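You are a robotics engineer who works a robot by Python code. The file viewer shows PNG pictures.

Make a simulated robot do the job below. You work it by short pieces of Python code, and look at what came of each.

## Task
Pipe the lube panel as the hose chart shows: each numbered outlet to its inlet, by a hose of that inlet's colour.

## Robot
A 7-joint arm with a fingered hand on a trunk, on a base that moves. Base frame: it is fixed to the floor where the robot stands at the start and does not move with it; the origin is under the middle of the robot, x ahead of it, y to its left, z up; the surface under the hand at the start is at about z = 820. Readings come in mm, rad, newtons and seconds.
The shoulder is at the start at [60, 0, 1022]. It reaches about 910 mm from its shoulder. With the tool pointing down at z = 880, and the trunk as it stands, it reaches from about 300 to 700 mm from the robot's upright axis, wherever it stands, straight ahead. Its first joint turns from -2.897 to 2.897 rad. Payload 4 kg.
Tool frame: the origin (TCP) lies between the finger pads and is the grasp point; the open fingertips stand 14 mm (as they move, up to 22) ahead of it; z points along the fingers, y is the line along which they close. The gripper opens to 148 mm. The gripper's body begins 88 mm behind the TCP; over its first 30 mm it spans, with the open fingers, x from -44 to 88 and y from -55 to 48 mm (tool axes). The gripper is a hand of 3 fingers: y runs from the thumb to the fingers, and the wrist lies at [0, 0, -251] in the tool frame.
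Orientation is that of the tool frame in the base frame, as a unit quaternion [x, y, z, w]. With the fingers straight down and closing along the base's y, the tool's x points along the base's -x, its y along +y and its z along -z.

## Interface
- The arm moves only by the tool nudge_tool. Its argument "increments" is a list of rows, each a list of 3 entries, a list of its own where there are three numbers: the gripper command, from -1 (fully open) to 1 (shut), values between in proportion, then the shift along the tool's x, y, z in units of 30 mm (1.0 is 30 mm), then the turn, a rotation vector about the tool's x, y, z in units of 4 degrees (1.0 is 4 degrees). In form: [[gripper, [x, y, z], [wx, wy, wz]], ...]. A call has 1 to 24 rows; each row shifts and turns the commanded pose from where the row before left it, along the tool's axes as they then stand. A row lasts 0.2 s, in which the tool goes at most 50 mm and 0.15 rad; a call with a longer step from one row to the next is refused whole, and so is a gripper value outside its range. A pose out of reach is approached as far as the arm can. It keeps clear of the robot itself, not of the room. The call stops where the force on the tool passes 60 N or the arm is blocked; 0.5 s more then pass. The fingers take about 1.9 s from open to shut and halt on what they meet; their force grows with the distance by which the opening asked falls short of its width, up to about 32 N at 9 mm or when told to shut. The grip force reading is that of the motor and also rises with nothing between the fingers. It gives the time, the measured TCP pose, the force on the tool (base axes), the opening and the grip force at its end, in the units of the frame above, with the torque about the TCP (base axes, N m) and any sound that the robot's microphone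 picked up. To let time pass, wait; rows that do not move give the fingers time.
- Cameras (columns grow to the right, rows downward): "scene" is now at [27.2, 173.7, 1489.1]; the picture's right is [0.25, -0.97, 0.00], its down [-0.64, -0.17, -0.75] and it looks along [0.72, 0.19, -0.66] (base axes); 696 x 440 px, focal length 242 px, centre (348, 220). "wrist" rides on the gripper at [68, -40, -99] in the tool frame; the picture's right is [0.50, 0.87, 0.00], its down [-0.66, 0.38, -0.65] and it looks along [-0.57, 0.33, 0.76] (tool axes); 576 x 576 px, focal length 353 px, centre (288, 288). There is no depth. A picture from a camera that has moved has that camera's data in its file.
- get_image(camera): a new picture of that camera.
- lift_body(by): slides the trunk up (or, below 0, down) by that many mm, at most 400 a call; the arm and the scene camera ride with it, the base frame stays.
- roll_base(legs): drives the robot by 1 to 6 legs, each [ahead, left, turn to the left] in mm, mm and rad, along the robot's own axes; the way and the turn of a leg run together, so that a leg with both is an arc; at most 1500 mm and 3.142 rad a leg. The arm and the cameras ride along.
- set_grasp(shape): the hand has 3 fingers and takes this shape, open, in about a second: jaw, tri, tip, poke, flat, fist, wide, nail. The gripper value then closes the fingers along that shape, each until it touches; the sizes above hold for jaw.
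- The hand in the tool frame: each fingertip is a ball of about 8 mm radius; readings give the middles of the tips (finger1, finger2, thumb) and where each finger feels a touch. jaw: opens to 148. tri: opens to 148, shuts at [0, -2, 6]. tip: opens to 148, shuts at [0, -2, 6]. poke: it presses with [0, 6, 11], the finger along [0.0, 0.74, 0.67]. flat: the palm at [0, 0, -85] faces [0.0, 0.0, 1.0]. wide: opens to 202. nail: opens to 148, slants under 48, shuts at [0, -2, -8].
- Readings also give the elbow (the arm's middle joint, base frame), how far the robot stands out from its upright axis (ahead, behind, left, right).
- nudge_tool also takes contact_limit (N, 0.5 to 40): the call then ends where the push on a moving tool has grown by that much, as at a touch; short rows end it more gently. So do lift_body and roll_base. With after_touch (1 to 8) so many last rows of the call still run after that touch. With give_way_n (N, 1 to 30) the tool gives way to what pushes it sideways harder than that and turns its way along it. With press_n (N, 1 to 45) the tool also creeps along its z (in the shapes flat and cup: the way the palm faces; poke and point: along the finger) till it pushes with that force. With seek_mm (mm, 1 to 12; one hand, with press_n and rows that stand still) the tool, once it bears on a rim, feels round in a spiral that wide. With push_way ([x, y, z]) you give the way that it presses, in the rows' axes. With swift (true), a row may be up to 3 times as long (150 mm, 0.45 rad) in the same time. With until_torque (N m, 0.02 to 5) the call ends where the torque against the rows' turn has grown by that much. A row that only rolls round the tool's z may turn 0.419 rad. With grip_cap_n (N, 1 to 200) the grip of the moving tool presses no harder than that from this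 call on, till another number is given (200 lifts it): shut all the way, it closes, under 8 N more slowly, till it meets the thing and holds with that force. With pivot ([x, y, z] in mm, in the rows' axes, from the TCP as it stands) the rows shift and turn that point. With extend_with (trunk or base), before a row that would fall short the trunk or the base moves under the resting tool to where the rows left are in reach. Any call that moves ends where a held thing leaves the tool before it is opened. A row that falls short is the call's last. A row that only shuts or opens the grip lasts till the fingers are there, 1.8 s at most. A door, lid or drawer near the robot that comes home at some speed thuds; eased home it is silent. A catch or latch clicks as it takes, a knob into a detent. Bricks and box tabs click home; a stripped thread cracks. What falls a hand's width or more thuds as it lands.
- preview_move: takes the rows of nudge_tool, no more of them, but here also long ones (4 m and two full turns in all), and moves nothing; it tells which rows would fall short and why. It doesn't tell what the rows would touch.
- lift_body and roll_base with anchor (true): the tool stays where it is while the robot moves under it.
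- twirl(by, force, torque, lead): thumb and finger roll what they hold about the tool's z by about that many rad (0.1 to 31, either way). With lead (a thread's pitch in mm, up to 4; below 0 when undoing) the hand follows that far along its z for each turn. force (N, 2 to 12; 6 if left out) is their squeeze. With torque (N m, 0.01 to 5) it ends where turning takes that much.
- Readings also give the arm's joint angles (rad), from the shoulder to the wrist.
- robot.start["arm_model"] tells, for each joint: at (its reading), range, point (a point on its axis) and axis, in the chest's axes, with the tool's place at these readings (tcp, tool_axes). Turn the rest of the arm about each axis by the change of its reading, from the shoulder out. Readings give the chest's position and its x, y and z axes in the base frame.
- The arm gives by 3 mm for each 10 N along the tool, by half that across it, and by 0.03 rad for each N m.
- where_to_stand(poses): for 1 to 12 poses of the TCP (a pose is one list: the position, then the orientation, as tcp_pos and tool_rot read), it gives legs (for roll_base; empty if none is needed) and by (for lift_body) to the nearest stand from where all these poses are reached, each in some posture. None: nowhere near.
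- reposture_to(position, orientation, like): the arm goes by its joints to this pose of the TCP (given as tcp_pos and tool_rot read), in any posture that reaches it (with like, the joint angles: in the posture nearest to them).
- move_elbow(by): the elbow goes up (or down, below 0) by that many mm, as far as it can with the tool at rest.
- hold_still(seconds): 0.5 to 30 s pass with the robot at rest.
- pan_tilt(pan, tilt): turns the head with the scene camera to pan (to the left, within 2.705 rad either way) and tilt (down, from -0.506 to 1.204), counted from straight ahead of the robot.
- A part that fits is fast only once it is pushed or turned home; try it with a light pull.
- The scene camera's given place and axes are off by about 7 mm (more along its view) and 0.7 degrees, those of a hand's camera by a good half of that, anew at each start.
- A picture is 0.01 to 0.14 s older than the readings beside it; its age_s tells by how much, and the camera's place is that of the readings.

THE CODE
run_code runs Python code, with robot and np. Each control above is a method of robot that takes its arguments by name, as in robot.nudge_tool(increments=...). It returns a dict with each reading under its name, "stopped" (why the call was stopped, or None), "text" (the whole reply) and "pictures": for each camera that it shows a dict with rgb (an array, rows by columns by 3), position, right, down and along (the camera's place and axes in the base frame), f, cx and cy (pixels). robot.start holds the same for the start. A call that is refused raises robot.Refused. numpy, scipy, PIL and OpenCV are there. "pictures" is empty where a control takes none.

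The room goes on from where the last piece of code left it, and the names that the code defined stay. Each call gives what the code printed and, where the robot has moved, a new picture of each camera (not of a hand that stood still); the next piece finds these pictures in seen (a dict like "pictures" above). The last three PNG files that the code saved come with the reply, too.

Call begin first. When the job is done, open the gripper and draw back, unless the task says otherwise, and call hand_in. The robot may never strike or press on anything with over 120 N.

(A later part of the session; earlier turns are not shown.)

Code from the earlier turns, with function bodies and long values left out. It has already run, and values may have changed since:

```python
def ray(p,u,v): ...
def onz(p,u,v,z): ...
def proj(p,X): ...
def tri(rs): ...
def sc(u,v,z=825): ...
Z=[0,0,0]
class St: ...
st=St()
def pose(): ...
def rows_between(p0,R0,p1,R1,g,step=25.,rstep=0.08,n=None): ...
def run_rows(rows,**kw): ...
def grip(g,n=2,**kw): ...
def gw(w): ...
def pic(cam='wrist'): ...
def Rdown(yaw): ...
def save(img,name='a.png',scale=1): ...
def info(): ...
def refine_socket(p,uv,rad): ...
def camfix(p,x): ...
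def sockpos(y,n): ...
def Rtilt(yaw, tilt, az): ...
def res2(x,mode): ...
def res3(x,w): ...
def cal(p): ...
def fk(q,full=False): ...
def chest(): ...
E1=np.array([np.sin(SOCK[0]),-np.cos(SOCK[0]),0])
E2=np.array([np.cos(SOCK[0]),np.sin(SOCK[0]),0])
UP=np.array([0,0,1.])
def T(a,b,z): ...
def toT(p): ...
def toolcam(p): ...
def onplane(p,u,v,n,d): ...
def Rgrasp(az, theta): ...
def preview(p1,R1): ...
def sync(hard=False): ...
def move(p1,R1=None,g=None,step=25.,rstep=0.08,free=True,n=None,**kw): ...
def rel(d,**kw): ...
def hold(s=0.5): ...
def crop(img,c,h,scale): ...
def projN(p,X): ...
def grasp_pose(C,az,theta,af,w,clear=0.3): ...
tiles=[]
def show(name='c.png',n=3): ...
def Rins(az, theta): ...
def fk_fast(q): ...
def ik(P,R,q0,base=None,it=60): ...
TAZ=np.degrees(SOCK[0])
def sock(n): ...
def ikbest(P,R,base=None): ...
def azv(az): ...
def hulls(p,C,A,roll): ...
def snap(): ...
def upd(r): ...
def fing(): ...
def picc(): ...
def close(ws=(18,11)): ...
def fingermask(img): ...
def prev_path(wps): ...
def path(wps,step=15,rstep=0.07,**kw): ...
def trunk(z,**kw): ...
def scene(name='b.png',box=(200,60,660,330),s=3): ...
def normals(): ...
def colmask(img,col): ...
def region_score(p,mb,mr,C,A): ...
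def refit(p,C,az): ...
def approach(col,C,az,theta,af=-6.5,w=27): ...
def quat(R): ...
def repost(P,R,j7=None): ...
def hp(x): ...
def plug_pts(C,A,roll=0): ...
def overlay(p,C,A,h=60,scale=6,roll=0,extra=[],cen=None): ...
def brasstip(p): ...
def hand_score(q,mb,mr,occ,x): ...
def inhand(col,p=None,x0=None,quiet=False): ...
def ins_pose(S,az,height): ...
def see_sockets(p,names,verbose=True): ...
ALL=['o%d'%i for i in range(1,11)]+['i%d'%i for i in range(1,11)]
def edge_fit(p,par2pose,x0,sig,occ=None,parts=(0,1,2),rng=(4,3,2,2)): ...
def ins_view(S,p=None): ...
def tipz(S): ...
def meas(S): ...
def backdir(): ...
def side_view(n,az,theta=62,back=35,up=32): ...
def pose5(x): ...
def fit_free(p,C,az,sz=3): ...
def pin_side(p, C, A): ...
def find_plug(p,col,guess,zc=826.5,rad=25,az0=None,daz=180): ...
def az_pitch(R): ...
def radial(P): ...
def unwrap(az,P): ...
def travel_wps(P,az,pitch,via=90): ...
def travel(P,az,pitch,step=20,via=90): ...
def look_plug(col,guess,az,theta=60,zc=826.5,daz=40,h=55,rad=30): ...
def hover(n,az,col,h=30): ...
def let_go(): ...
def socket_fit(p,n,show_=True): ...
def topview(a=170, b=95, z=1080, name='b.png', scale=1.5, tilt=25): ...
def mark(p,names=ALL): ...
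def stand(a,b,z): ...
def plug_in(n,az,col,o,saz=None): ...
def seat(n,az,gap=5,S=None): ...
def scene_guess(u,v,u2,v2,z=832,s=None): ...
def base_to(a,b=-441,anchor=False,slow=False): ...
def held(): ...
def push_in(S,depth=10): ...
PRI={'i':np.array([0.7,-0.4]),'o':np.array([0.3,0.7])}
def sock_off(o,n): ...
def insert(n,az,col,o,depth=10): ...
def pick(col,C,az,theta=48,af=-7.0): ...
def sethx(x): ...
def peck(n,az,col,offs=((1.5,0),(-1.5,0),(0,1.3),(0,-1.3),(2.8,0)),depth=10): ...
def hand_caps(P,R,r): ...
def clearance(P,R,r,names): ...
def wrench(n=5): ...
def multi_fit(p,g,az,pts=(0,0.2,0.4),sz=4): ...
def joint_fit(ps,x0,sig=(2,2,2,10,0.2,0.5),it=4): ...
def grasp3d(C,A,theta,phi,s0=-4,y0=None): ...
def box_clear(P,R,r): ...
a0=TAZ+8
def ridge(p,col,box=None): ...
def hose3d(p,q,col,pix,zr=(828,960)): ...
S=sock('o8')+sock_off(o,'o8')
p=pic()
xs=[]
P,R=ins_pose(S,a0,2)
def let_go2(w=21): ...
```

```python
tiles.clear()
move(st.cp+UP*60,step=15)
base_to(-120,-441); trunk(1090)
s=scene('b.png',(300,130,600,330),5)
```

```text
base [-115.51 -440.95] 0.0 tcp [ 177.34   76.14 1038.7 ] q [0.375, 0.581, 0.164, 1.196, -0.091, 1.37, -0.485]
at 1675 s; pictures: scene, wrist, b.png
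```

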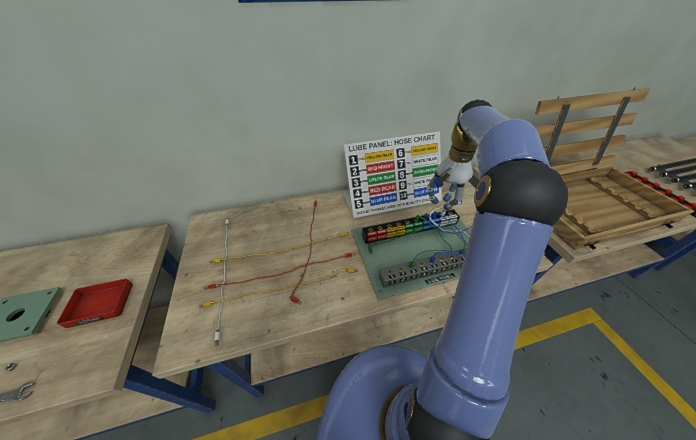

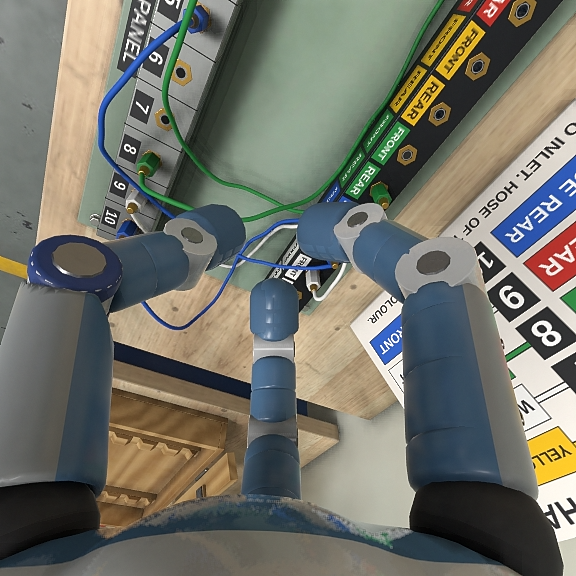

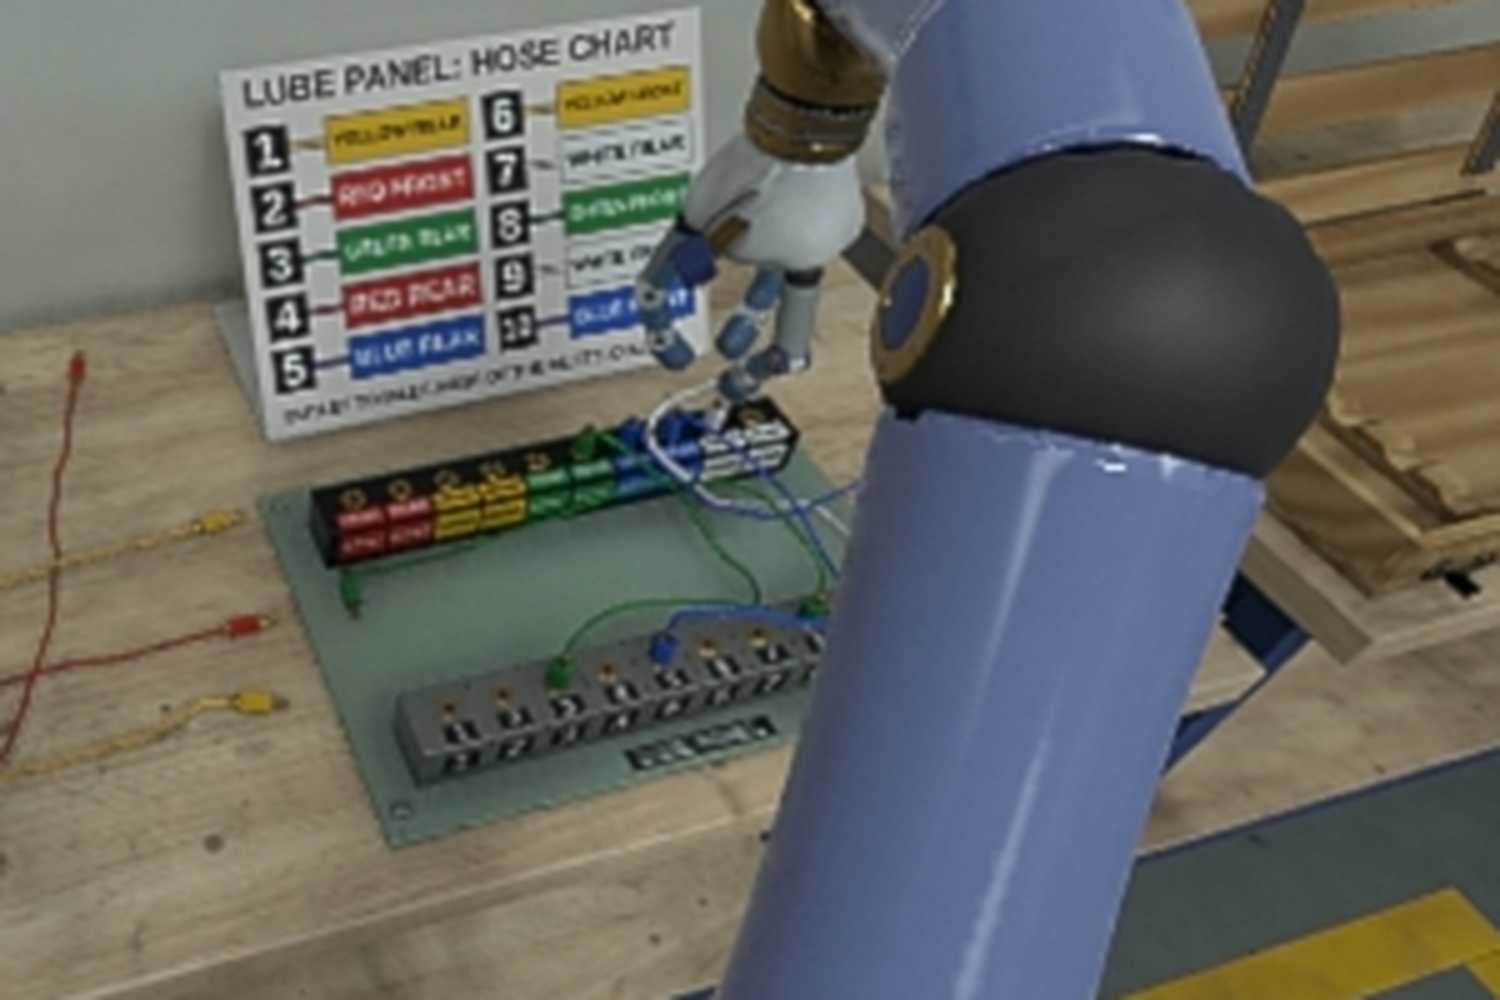

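```python
tiles.clear()
g,a_=scene_guess(300+353/5,130+600/5,300+347/5,130+570/5,s=s)
path([(T(20,90,1010),Rgrasp(195,88)),(np.r_[g[:2]-E2[:2]*15,925],Rgrasp(195,85))],step=15); grip(gw(80),n=1); hold(); sync()
p=picc(); C,az=find_plug(p,'g',g,zc=832.5,rad=30,az0=a_,daz=50); save(p['rgb'],'w.png',2); show()
```

```text
guess [-31.47 124.89 832.  ] 185.5909465211912
at [-31.1  109.86 924.63] q [-0.003, 0.674, 0.188, 1.524, -0.148, 1.045, -0.023] w 24.6 F 0.1 ft [-0.4, 1.1, 0.0]
plug g T [-20.14 132.33 832.5 ] az 188.4 score 0.83 pin 0.93/0.00 edge 0.23 n 111
at 1681 s; pictures: scene, wrist, w.png, c.png
```

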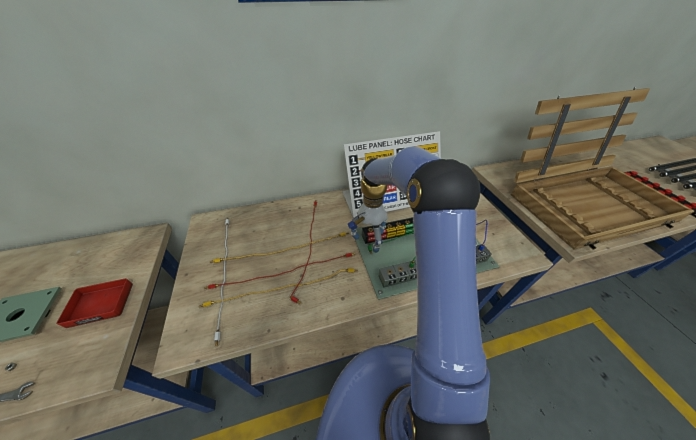

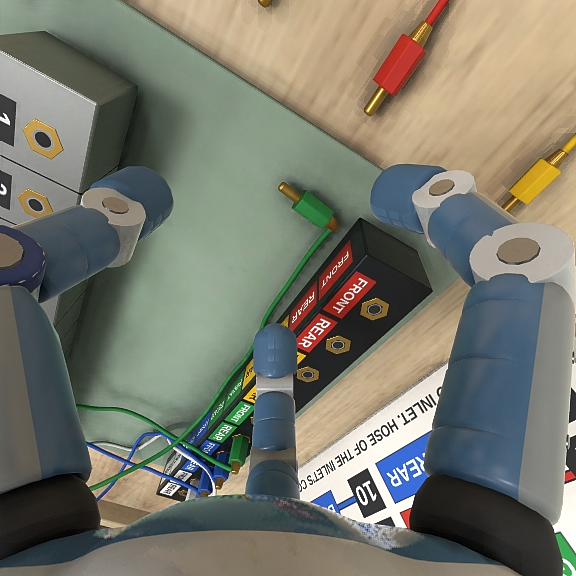

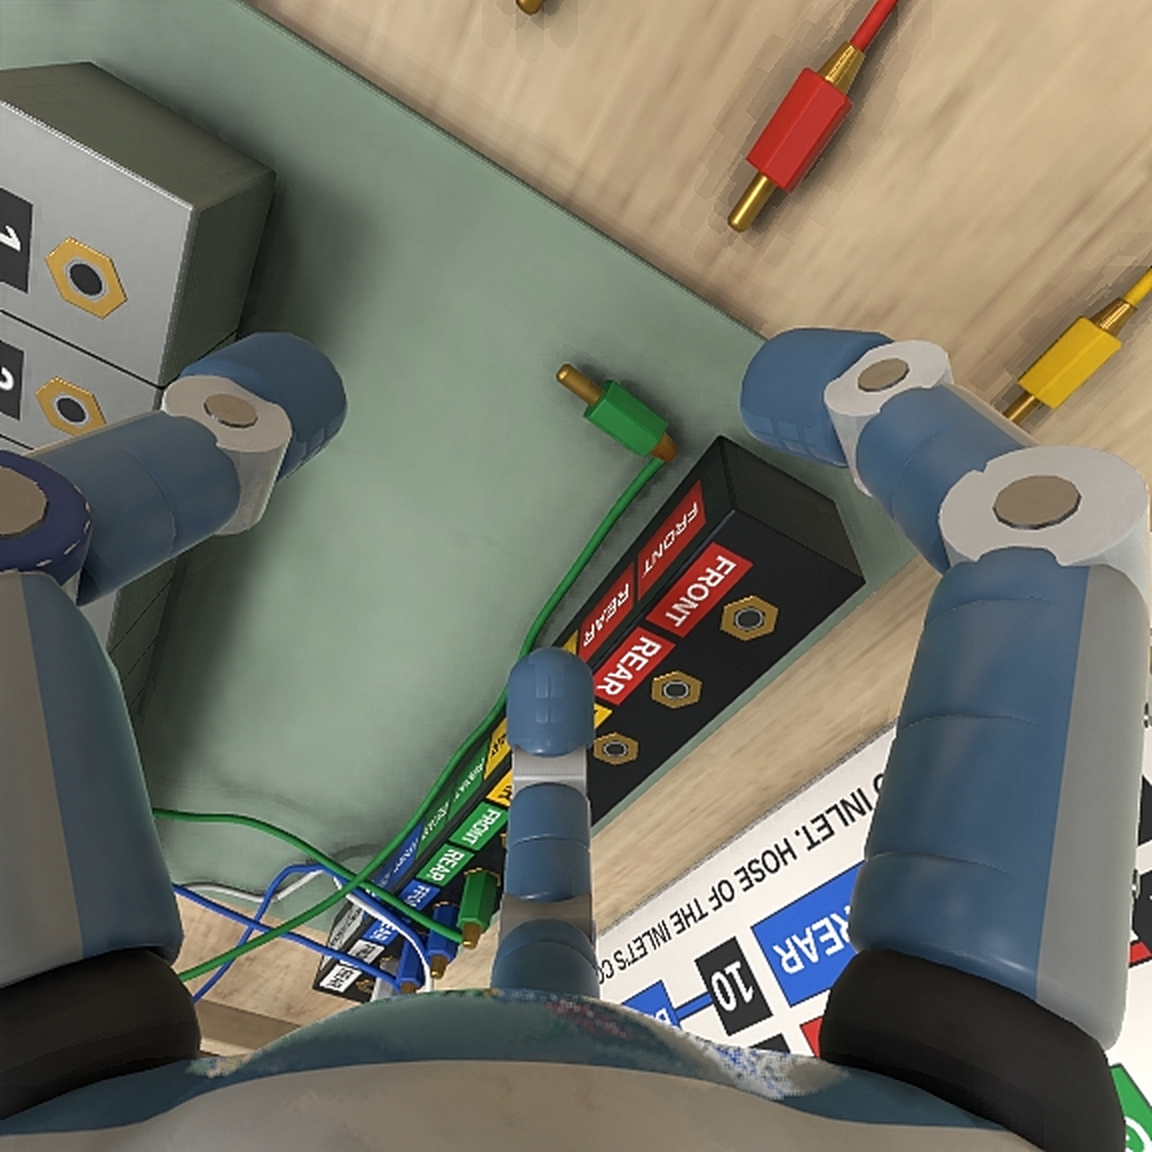

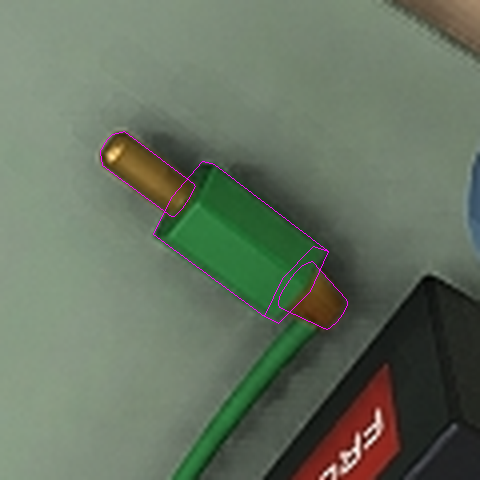

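```python
def box_clear(P,R,r):
    m=99
    for a,b,rr in hand_caps(P,R,r):
        for t in np.linspace(0,1,12):
            q=toT(a+(b-a)*t)
            for b0 in (0,190):
                d=np.maximum(0,[max(-28-q[0],q[0]-370),abs(q[1]-b0)-28.5,q[2]-869]); m=min(m,np.linalg.norm(d)-rr)
    return round(float(m),1)
for th in (48,65,72,80,88):
    P,R=grasp_pose(C,az,th,-3,24); print(th,box_clear(P,R,20),ikbest(P,R))
for b in (85,70):
    P,R=grasp_pose(T(-10,b,832.5),az,48,-7,24); print(b,box_clear(P,R,21),ikbest(P,R))
print(toT(onz(p,722/2,437/2,826)),toT(onz(p,735/2,508/2,868.8)),toT(onz(p,863/2,580/2,868.8)),toT(onz(p,275/2,172/2,826)))
```

```text
48 -11.0 (array([-0.17,  1.42, -0.21,  0.47,  0.17,  1.89, -0.08]), 48.1, 0.12)
65 -10.2 (array([-0.12,  1.17, -0.  ,  0.89, -0.01,  1.52, -0.03]), 0, 0.49)
72 -6.0 (array([-0.11,  1.04,  0.  ,  1.12, -0.01,  1.3 , -0.02]), 0, 0.71)
80 0.2 (array([-0.11,  0.92,  0.  ,  1.34, -0.01,  1.06, -0.03]), 0, 0.95)
88 6.6 (array([ 0.07,  0.84,  0.26,  1.53, -0.26,  0.84,  0.15]), 0, 1.04)
85 6.6 (array([-0.1 ,  1.38, -0.02,  0.58, -0.02,  1.92, -0.06]), 0, 0.09)
70 15.6 (array([-0.1 ,  1.28, -0.02,  0.77, -0.03,  1.81, -0.06]), 0, 0.19)
[-28.12 162.54 826.  ] [-28.93 161.41 868.8 ] [-28.79 206.11 868.8 ] [-28.7   19.05 826.  ]
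at 1681 s; pictures: none, as the robot has not moved
```

```python
tiles.clear()
def slide_plug(C,az,delta,daz=0,theta=86,f=2.5):
    R=Rgrasp(az,theta); P=C+UP*(6.5+8+6)-azv(az)*1
    path([(P+UP*25,R)],step=12); grip(gw(2),n=3,grip_cap_n=12); move(P+UP*6,step=5); hold(); sync()
    r=move(P-UP*5,step=1,contact_limit=f,free=False); print('  contact dz %.1f'%(st.cp[2]-P[2]),r.get('touch')); snap()
    move(st.cp+delta,Rgrasp(az+daz,theta),step=4,rstep=0.04,free=False); hold(); fing(); snap()
    move(st.cp+UP*12,step=3); move(st.cp+UP*40,step=10)
slide_plug(C,az,E1*8-E2*55)
C,az=look_plug('g',C+E1*8-E2*55,az,theta=60,zc=832.5,daz=60); show()
```

```text
at [-19.98 133.04 878.  ] q [-0.017, 0.799, 0.152, 1.447, -0.138, 0.977, 0.061] w 78.9 F 0.1 ft [0.5, 0.3, 0.3]
STOPPED: stopped in row 7: the force on the tool changed by as much as was asked; the commanded pose now lies on the ro
  contact dz 2.1 None
  w 0.0 F 12.1 [[5.7, 4.4, 5.8], [-6.0, 3.6, 5.4], [0.5, -4.6, 6.8]] touch None ft [0.2, -0.8, -0.4] [551.2, -42.7, 854.6]
at [-11.47  85.28 887.35] q [-0.026, 1.026, 0.133, 1.077, -0.122, 1.574, 0.012] w 0.0 F 12.1 ft [0.0, 0.6, 0.2]
Traceback (most recent call last):
  File "code136", line 10, in <module>
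    C,az=look_plug('g',C+E1*8-E2*55,az,theta=60,zc=832.5,daz=60); show()
         ~~~~~~~~~^^^^^^^^^^^^^^^^^^^^^^^^^^^^^^^^^^^^^^^^^^^^^^
  File "code52", line 60, in look_plug
    return find_plug(picc(),col,g,zc=zc,rad=rad,az0=az if daz<180 else None,daz=daz)
  File "code52", line 17, in find_plug
    if not ok.any(): raise RuntimeError('no blob')
                     ^^^^^^^^^^^^^^^^^^^^^^^^^^^^^
RuntimeError: no blob
at 1699 s; pictures: scene, wrist
```

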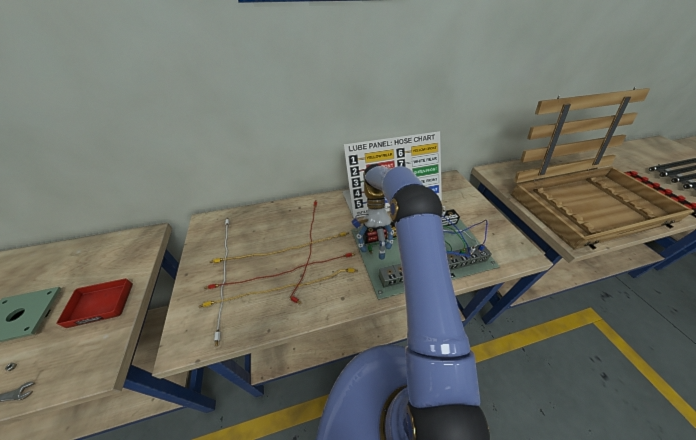

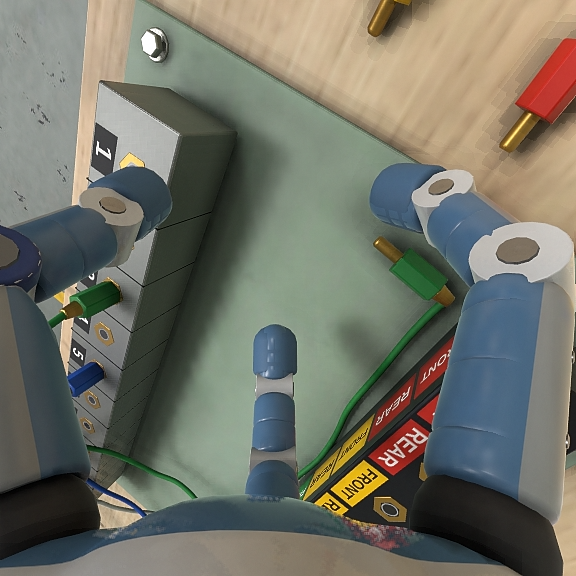

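```python
p=picc(); C0=C.copy(); C,az=find_plug(p,'g',C0,zc=832.5,rad=30,az0=az,daz=50); show()
```

```text
plug g T [-19.61 132.99 832.5 ] az 188.4 score 0.85 pin 1.00/0.00 edge 0.18 n 147
at 1699 s; pictures: c.png
```

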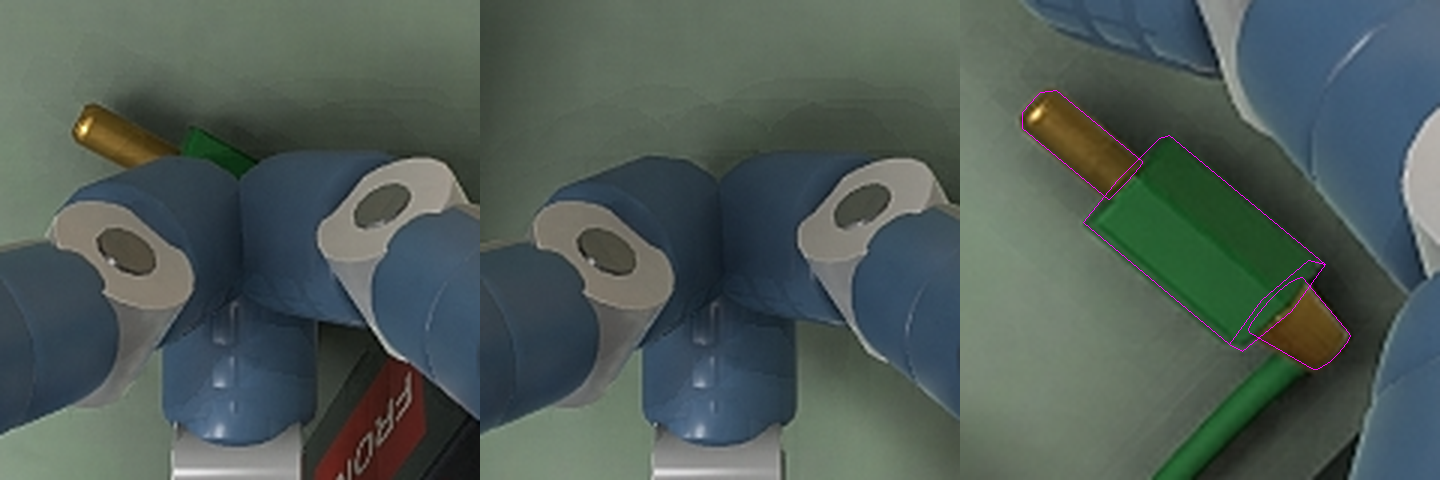

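```python
tiles.clear()
def slide_plug(C,az,delta,daz=0,theta=86,f=3.0):
    R=Rgrasp(az,theta); P=C+UP*(6.5+8+6)-azv(az)*1
    if st.r['grip_width']>30: grip(gw(30),n=1)
    path([(P+UP*30,R)],step=12); grip(gw(2),n=3,grip_cap_n=12); move(P+UP*5,step=5); hold(); sync()
    for k in range(10):
        r=run_rows(rows_between(st.cp,st.cR,st.cp-UP*1,st.cR,st.g,n=1)+[[st.g,Z,Z]]*3); st.cp=st.cp-UP*1
        F=r.get('mean force') or r['ft_force']; print('%.1f/%.1f'%(st.cp[2]-P[2],F[2]),end=' ')
        if F[2]>f: break
    print(r.get('touch')); snap()
    move(st.cp+delta,Rgrasp(az+daz,theta),step=3,rstep=0.04,free=False); hold(); fing(); snap()
    move(st.cp+UP*12,step=3); move(st.cp+UP*40,step=10)
slide_plug(C,az,E1*8-E2*55); grip(gw(60),n=1); snap(); show()
```

```text
at [-19.37 133.78 882.92] q [-0.017, 0.798, 0.145, 1.435, -0.127, 0.995, 0.051] w 30.8 F 0.0 ft [0.2, 0.8, -1.0]
4.1/-0.2 3.1/0.5 2.1/2.5 1.1/2.8 0.1/5.3 None
  w 0.2 F 11.6 [[6.3, 2.8, 7.7], [-5.3, 3.0, 7.0], [-0.7, -6.4, 6.0]] touch None ft [-0.3, 0.6, 0.3] [553.4, -43.8, 852.5]
at 1719 s; pictures: scene, wrist, c.png
```

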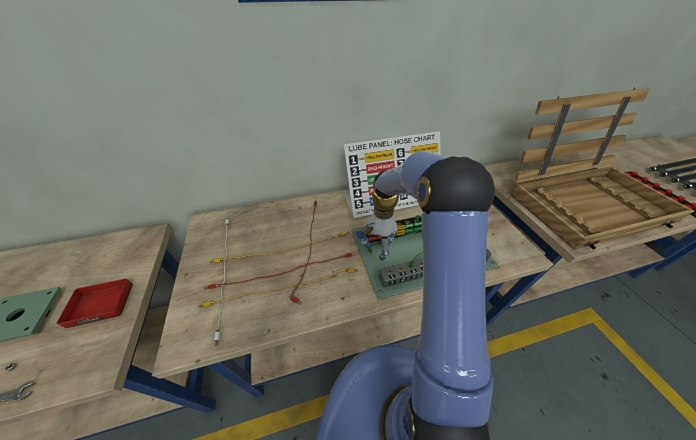

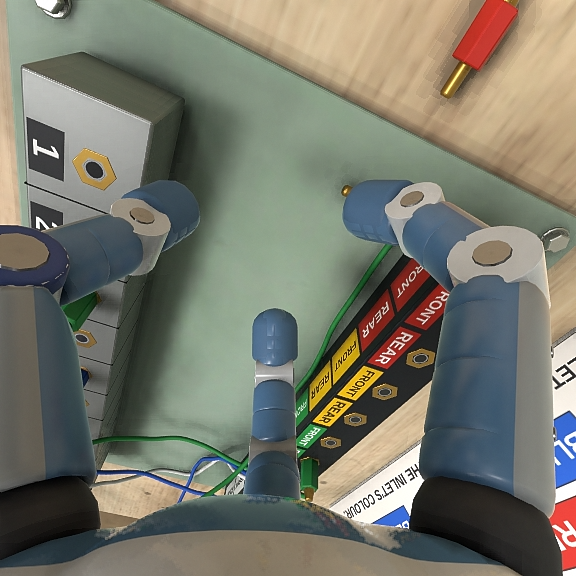

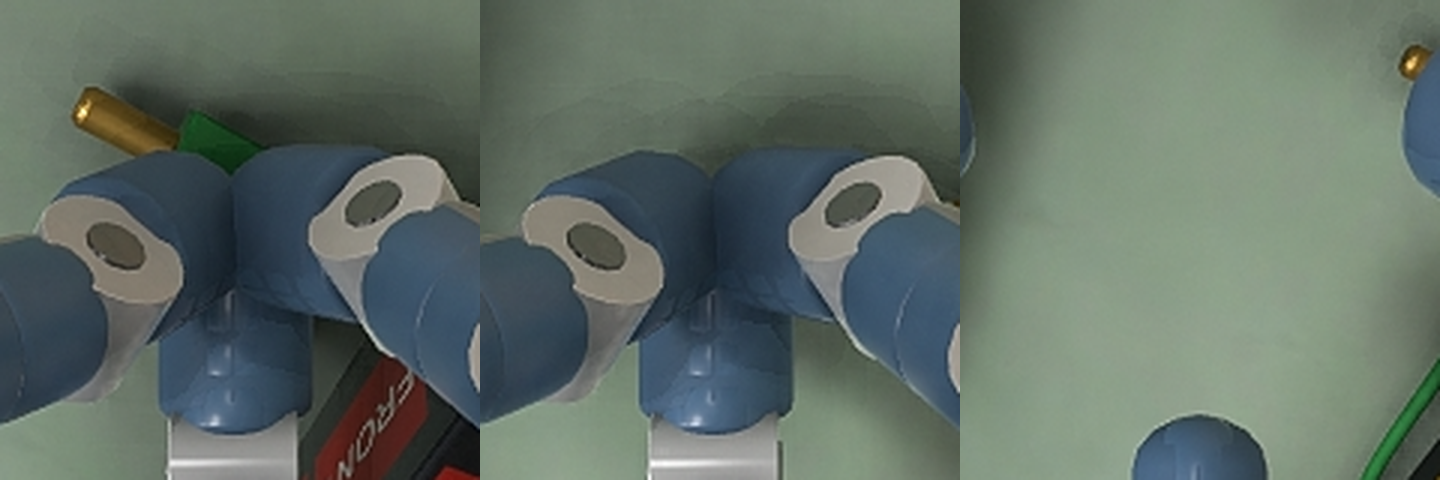

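```python
tiles.clear()
path([(np.r_[C[:2]-E2[:2]*18,885],Rgrasp(az,72))],step=12); grip(gw(70),n=1); hold(); sync()
C,az=find_plug(picc(),'g',C,zc=832.5,rad=30,az0=az,daz=50)
for th,af in ((68,5),(72,5),(75,5),(72,7)):
    P,R=grasp_pose(C,az,th,af,24); print(th,af,box_clear(P,R,20),ikbest(P,R))
show()
```

```text
at [-19.47 114.95 884.92] q [-0.033, 0.934, 0.138, 1.196, -0.115, 1.339, 0.031] w 59.6 F 0.1 ft [-0.1, 0.2, 0.7]
plug g T [-22.32 131.43 832.5 ] az 194.1 score 0.87 pin 1.00/0.00 edge 0.24 n 143
68 5 -6.4 (array([-0.13,  1.07, -0.  ,  1.07, -0.04,  1.38, -0.1 ]), 0, 0.63)
72 5 -3.0 (array([-0.13,  1.01,  0.  ,  1.19, -0.04,  1.26, -0.1 ]), 0, 0.75)
75 5 -0.5 (array([-0.12,  0.96,  0.  ,  1.27, -0.04,  1.17, -0.1 ]), 0, 0.83)
72 7 -1.3 (array([-0.13,  1.  ,  0.  ,  1.2 , -0.04,  1.25, -0.1 ]), 0, 0.75)
at 1721 s; pictures: scene, wrist, c.png
```

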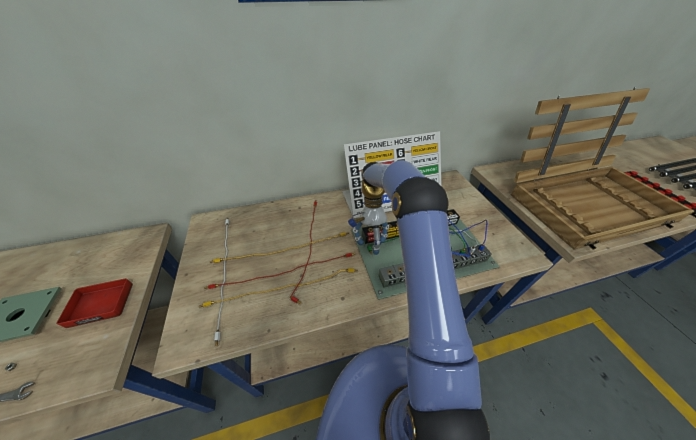

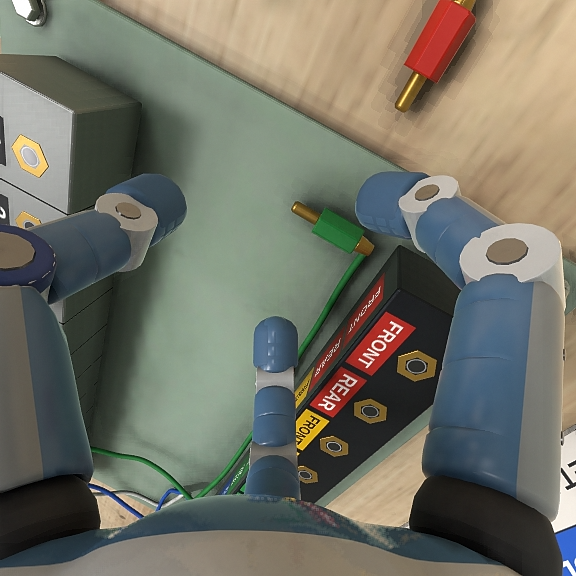

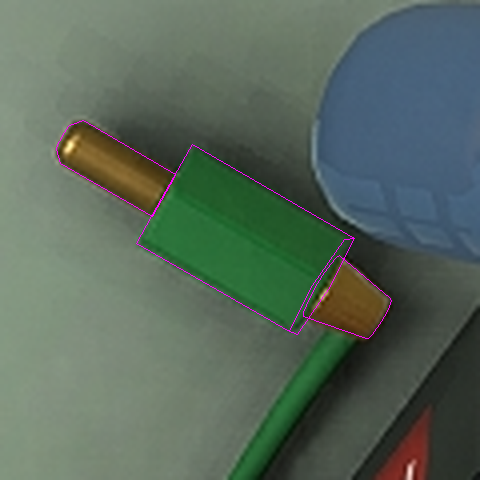

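```python
tiles.clear()
P,R=grasp_pose(C,az-13,74,5,24); print(box_clear(P,R,20))
grip(gw(26),n=2,grip_cap_n=3); path([(P+UP*20,R)],step=8); hold(); sync()
r=move(P+UP*1,step=1.5,contact_limit=3,free=False); print('dz',st.cp[2]-P[2]); snap()
grip(gw(11),n=4); fing(); snap()
move(st.cp+UP*1.0+E1*12-E2*55,step=3,free=False); hold(); fing(); snap()
grip(gw(26),n=2); move(st.cp+UP*20,step=5); snap(); show(n=4)
```

```text
8.2
at [-25.13 120.17 862.85] q [-0.038, 0.946, 0.12, 1.239, -0.075, 1.237, 0.14] w 24.7 F 0.1 ft [-0.4, 0.3, 0.1]
dz 1.0
STOPPED: stopped in row 4: the held thing left the tool; the commanded pose is now the measured one
  w 15.5 F 3.6 [[12.9, 6.0, 4.7], [-11.3, 5.3, 5.5], [0.1, -12.4, 3.8]] touch [[6.5, 6.8, 7.7], [-4.9, 6.0, 8.1], None] ft [0.4, 0.3, 0.1] [588.6, -19.9, 844.3]
  w 15.1 F 3.3 [[12.6, 5.9, 5.4], [-10.8, 5.2, 5.3], [0.1, -12.4, 3.8]] touch [[7.6, 7.2, 8.4], [-5.4, 6.8, 7.8], None] ft [-0.3, 0.5, 0.5] [537.4, -45.5, 843.8]
at 1736 s; pictures: scene, wrist, c.png
```

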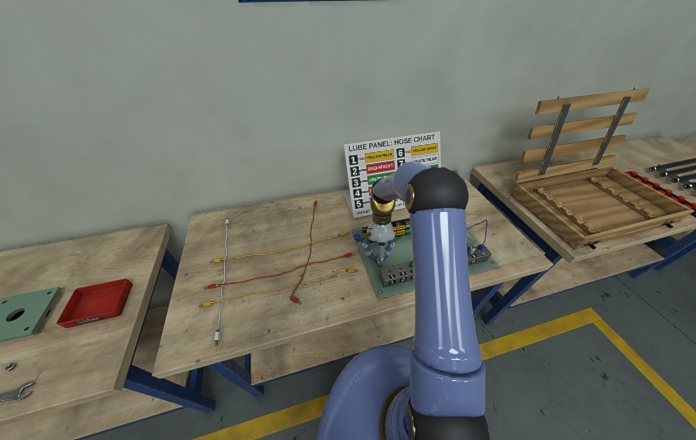

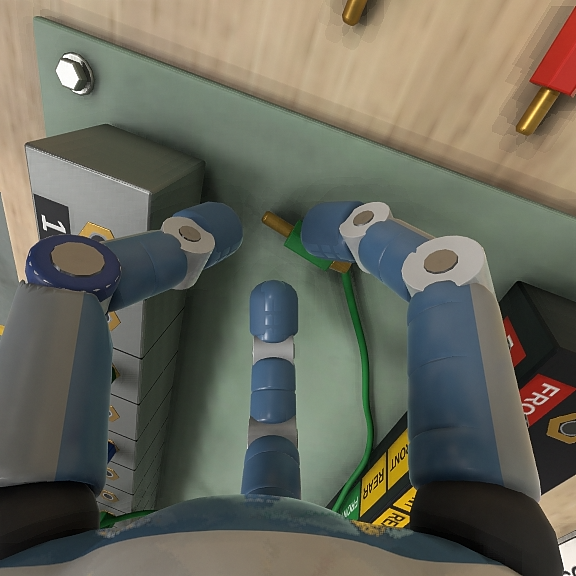

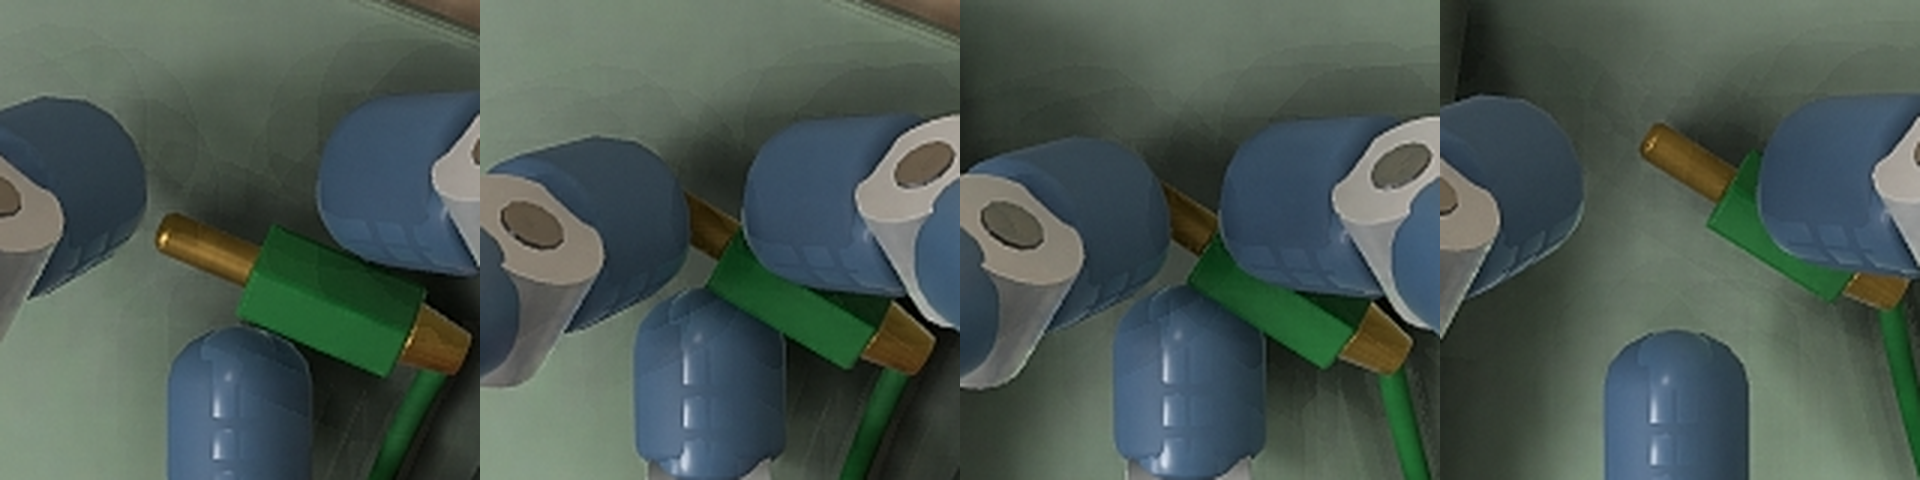

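```python
tiles.clear()
C,az=look_plug('g',C+E1*12-E2*55,183,theta=60,zc=832.5,daz=40)
P,R=grasp_pose(C,az,48,-7,27); print(box_clear(P,R,22),ikbest(P,R))
show()
```

```text
at [ -8.63  84.24 887.58] q [-0.01, 1.019, 0.115, 1.082, -0.077, 1.564, 0.066] w 26.4 F 0.0 ft [0.3, -0.2, -0.3]
plug g T [-11.69  74.87 832.5 ] az 183.4 score 0.86 pin 1.00/0.00 edge 0.03 n 136
9.1 (array([-0.07,  1.31,  0.  ,  0.72,  0.01,  1.85,  0.01]), 0, 0.16)
at 1738 s; pictures: scene, wrist, c.png
```

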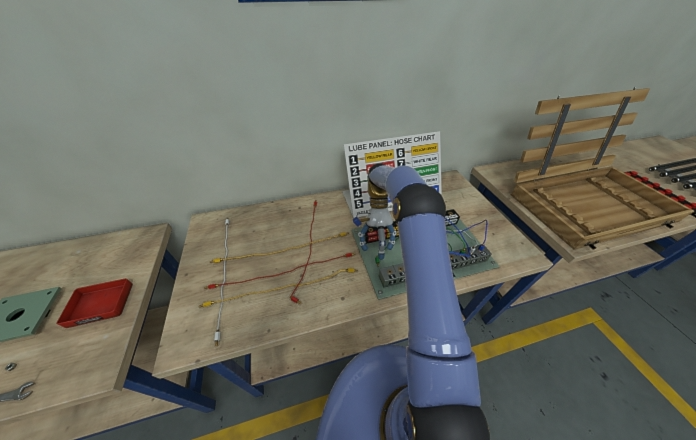

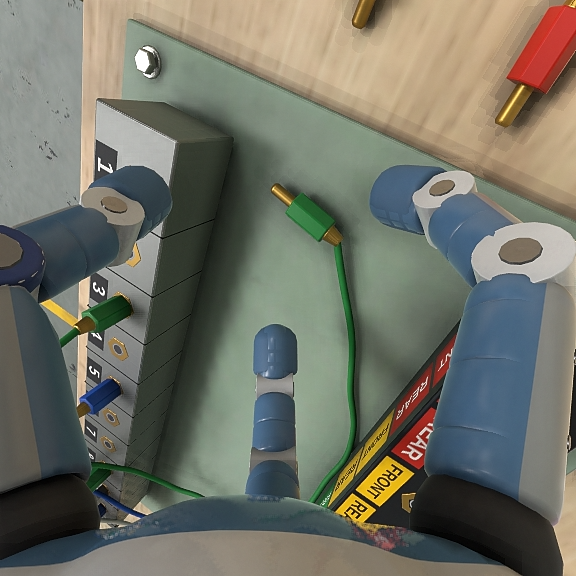

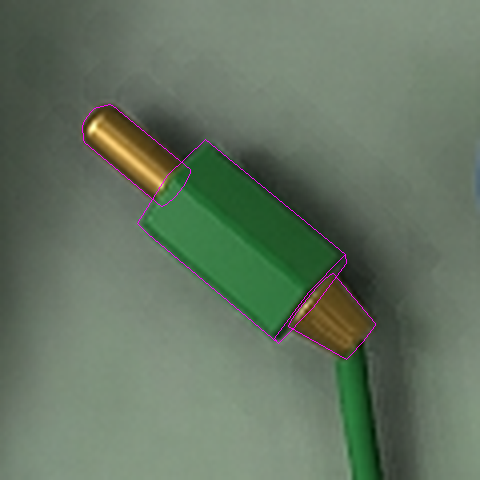

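```python
tiles.clear()
pick('g',C,az,theta=48); show()
```

```text
at [-10.96  79.42 868.1 ] q [-0.031, 1.26, 0.108, 0.75, -0.075, 1.862, 0.052] w 27.0 F 0.1 ft [0.5, 0.2, -0.6]
  refit [-0.39  0.49  0.  ] daz 0.4 edge 0.24 n 132
STOPPED: stopped in row 8: the force on the tool changed by as much as was asked; the commanded pose now lies on the ro
  contact dz 1.4 [[11.9, 11.7, 14.3], [-11.5, 11.2, 15.0], None]
  w 7.1 F 4.8 [[10.7, 4.9, 5.3], [-13.1, 6.6, 4.6], [0.2, -6.7, 4.9]] touch [[6.2, 6.3, 8.5], [-8.4, 8.3, 8.4], [0.0, -2.8, 9.4]] ft [0.0, -0.5, 3.5] [552.4, -43.4, 844.0]
STOPPED: stopped in row 6: the held thing left the tool; the commanded pose is now the measured one
  w 6.0 F 10.7 [[9.9, 3.8, 4.5], [-11.1, 5.0, 5.2], [0.0, -4.6, 3.3]] touch [[6.8, 5.4, 8.1], [-6.4, 6.5, 10.1], None] ft [-0.3, 0.1, -0.6] [552.2, -43.4, 859.7]
inhand [-0.69  4.55 14.94 50.   -1.71  0.02] tip [ -1.44 -14.59  31.  ] edge 0.25 n 61 fingers s -6.4 h 7.8
at 1755 s; pictures: scene, wrist, c.png
```

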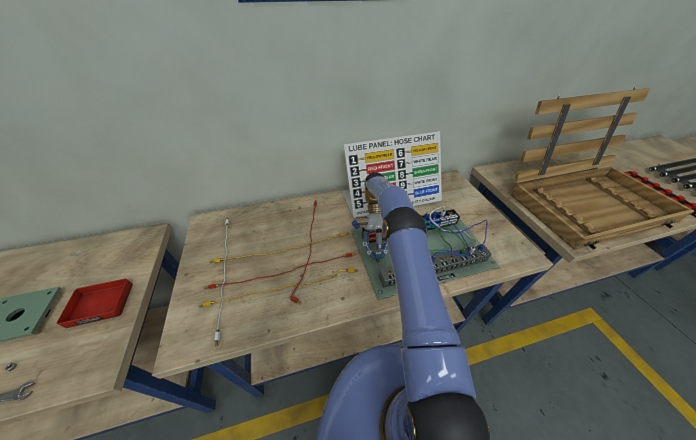

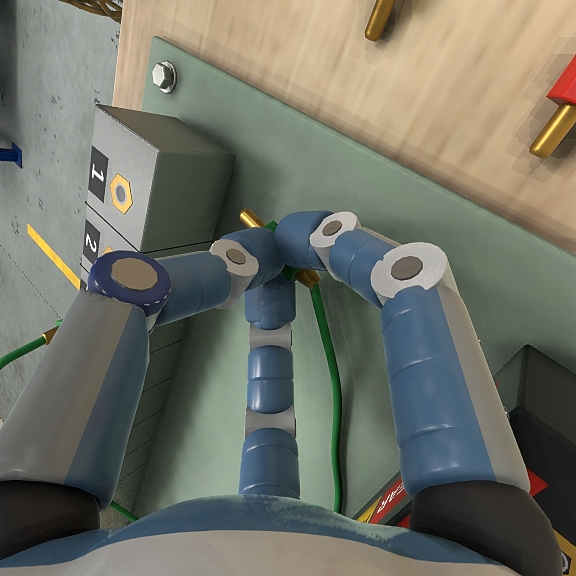

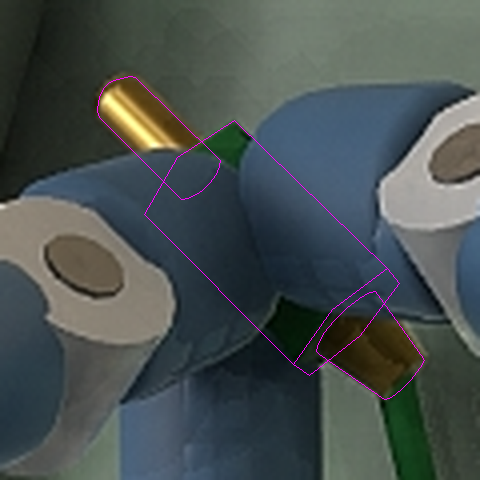

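```python
tiles.clear()
S=sock('i5'); a0=TAZ-50
P,R=ins_pose(S,a0,30); print(clearance(P-UP*40,R,9,['i6','i7']),ikbest(P,R))
path([(st.cp+UP*40,st.cR),(T(40,110,955),Rgrasp(170,85))],step=8,rstep=0.05); held()
path([(T(105,150,965),Rgrasp(150,120))],step=8,rstep=0.05); held()
o=hover('i5',a0,'g'); fing(); show()
```

```text
{'i6': 23.4, 'i7': 60.8} (array([-0.69,  0.87, -0.86,  1.87, -0.07, -0.06,  0.96]), 0, 0.69)
at [ 39.7  109.92 955.06] q [0.061, 0.663, 0.066, 1.428, -0.026, 1.133, 0.178] w 5.6 F 10.7 ft [0.0, -0.3, -0.2]
at [105.31 149.92 965.08] q [-0.241, 0.522, -0.295, 1.784, -0.29, 0.417, 0.778] w 5.6 F 10.7 ft [0.3, -0.1, -0.1]
at [140.43 181.35 929.98] q [-0.712, 0.887, -0.888, 1.878, -0.328, -0.073, 1.234] w 5.0 F 8.3 ft [-0.3, 0.5, -0.7]
inhand [-0.47  4.07 15.08 53.83 -0.2   0.01] tip [ -0.56 -16.11  29.84] edge 0.47 n 67 fingers s -5.6 h 8.6
  shift [ 0.22 -0.48  0.14  3.83]
sockets {'i5': [1.75, 0.0]}
  w 5.0 F 8.3 [[9.9, 3.8, 4.5], [-10.8, 3.2, 5.3], [0.4, -4.4, 3.9]] touch [[5.7, 4.1, 9.7], [-6.4, 4.7, 10.8], None] ft [-0.2, 0.1, 1.0] [691.2, -161.6, 929.5]
at 1767 s; pictures: scene, wrist, c.png
```

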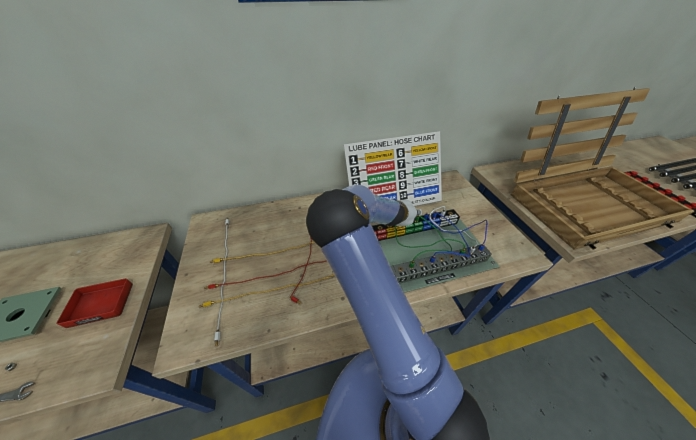

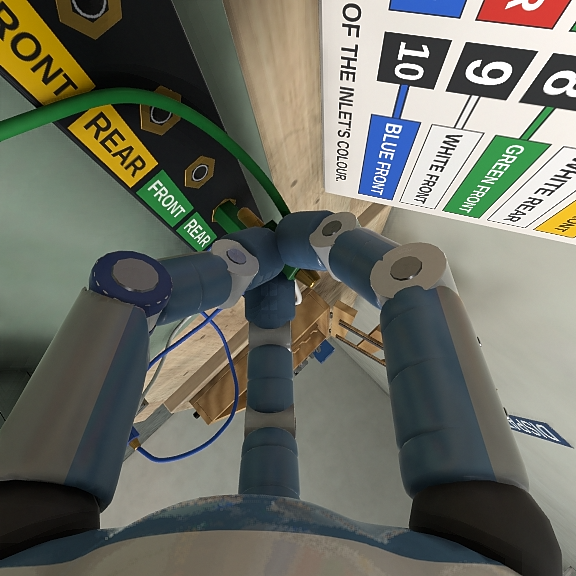

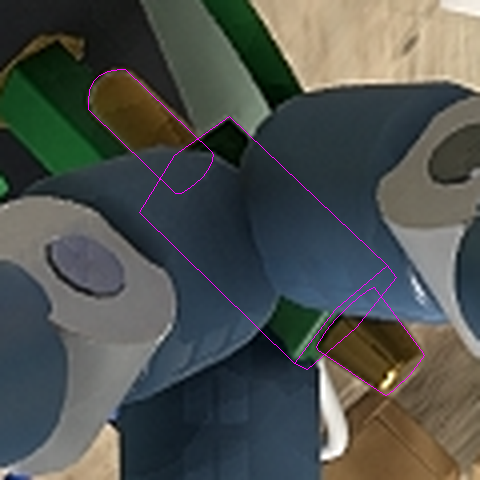

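```python
tiles.clear(); print(PRI)
S=sock('i5')+sock_off(o,'i5'); st.S=S
P,R=ins_pose(S,a0,11); move(P,R,step=6); hold(); sync(); inhand('g',x0=st.hx); o2=see_sockets(picc(),ALL); ins_view(S); fing(); show()
```

```text
{'i': array([ 0.7, -0.4]), 'o': array([0.3, 0.7])}
inhand [-0.46  4.09 15.16 51.42 -0.88  0.09] tip [ -0.84 -15.45  30.74] edge 0.32 n 66 fingers s -5.9 h 8.4
sockets {'i4': [1.75, 0.0], 'i5': [1.5, 0.0]}
  w 5.0 F 8.9 [[9.9, 3.8, 4.5], [-10.8, 3.2, 5.3], [-0.2, -4.0, 3.5]] touch [[4.9, 3.5, 8.7], [-6.3, 4.5, 9.6], None] ft [-0.4, -0.3, -0.5] [692.4, -163.4, 911.1]
at 1769 s; pictures: scene, wrist, c.png
```

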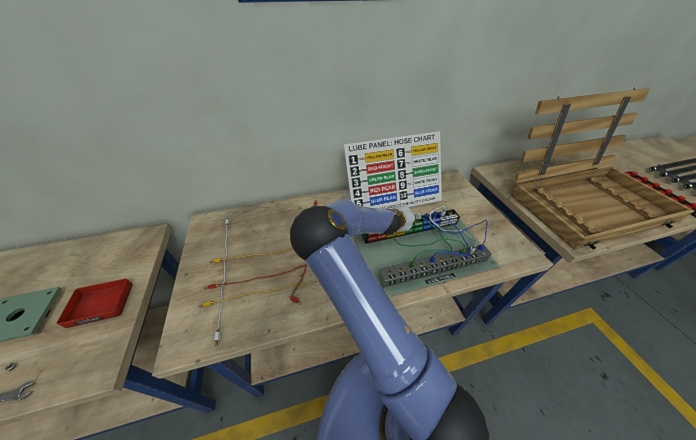

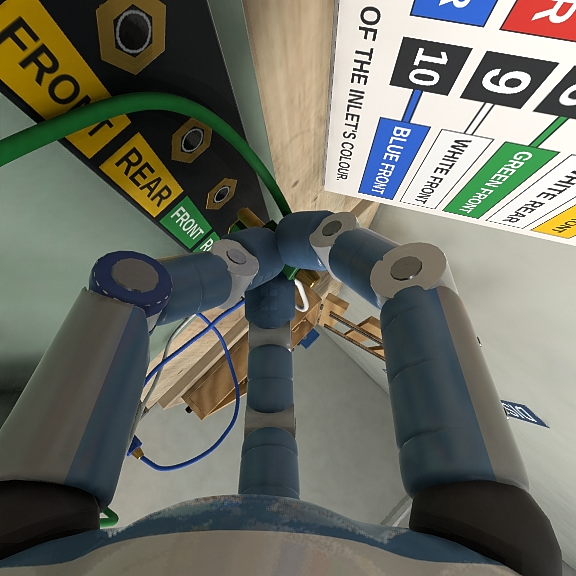

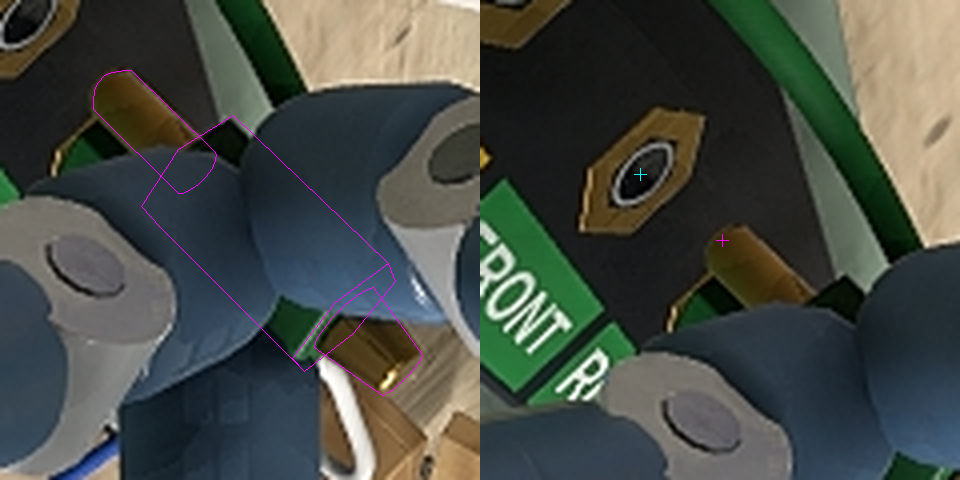

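```python
tiles.clear()
sethx([-0.46,4.08,15.1,52.3,-0.6,0.05])
P,R=ins_pose(S,a0,2); move(P,R,step=3); hold(); sync(); ins_view(S)
d,F=push_in(S,10); fing(); ins_view(S)
if d>=7: let_go(); seat('i5',TAZ)
show()
```

```text
-0.6/0.2;  3.1/0.0;  2.9/2.2;  3.9/3.4;  7.0/3.1;  8.1/4.7;  8.8/6.2;  10.9/7.7;[0.15, -0.22, 7.7]
  w 3.2 F 11.9 [[9.5, 4.5, 6.4], [-10.6, 5.9, 4.9], [-0.2, -2.1, 2.7]] touch [[4.7, 6.1, 10.1], [-6.7, 7.0, 11.2], None] ft [-1.6, 1.1, 7.9] [689.8, -163.0, 889.0]
at [153.15 189.78 944.09] q [0.323, 1.049, 0.463, 0.798, -0.403, 1.356, -0.26] w 27.0 F 0.0 ft [-0.3, -0.2, 0.0]
  >> heard: snap
  seat i5 42.7/3 41.1/4 42.3/6 41.8/9 40.1/10 38.6/12 35.1/9* 34.9/10 34.5/14 34.4/17 34.2/20 33.9/23 [-1.15, 2.41, 22.85] w 5.5 tips z 5.2
at 1805 s; pictures: scene, wrist, c.png
```

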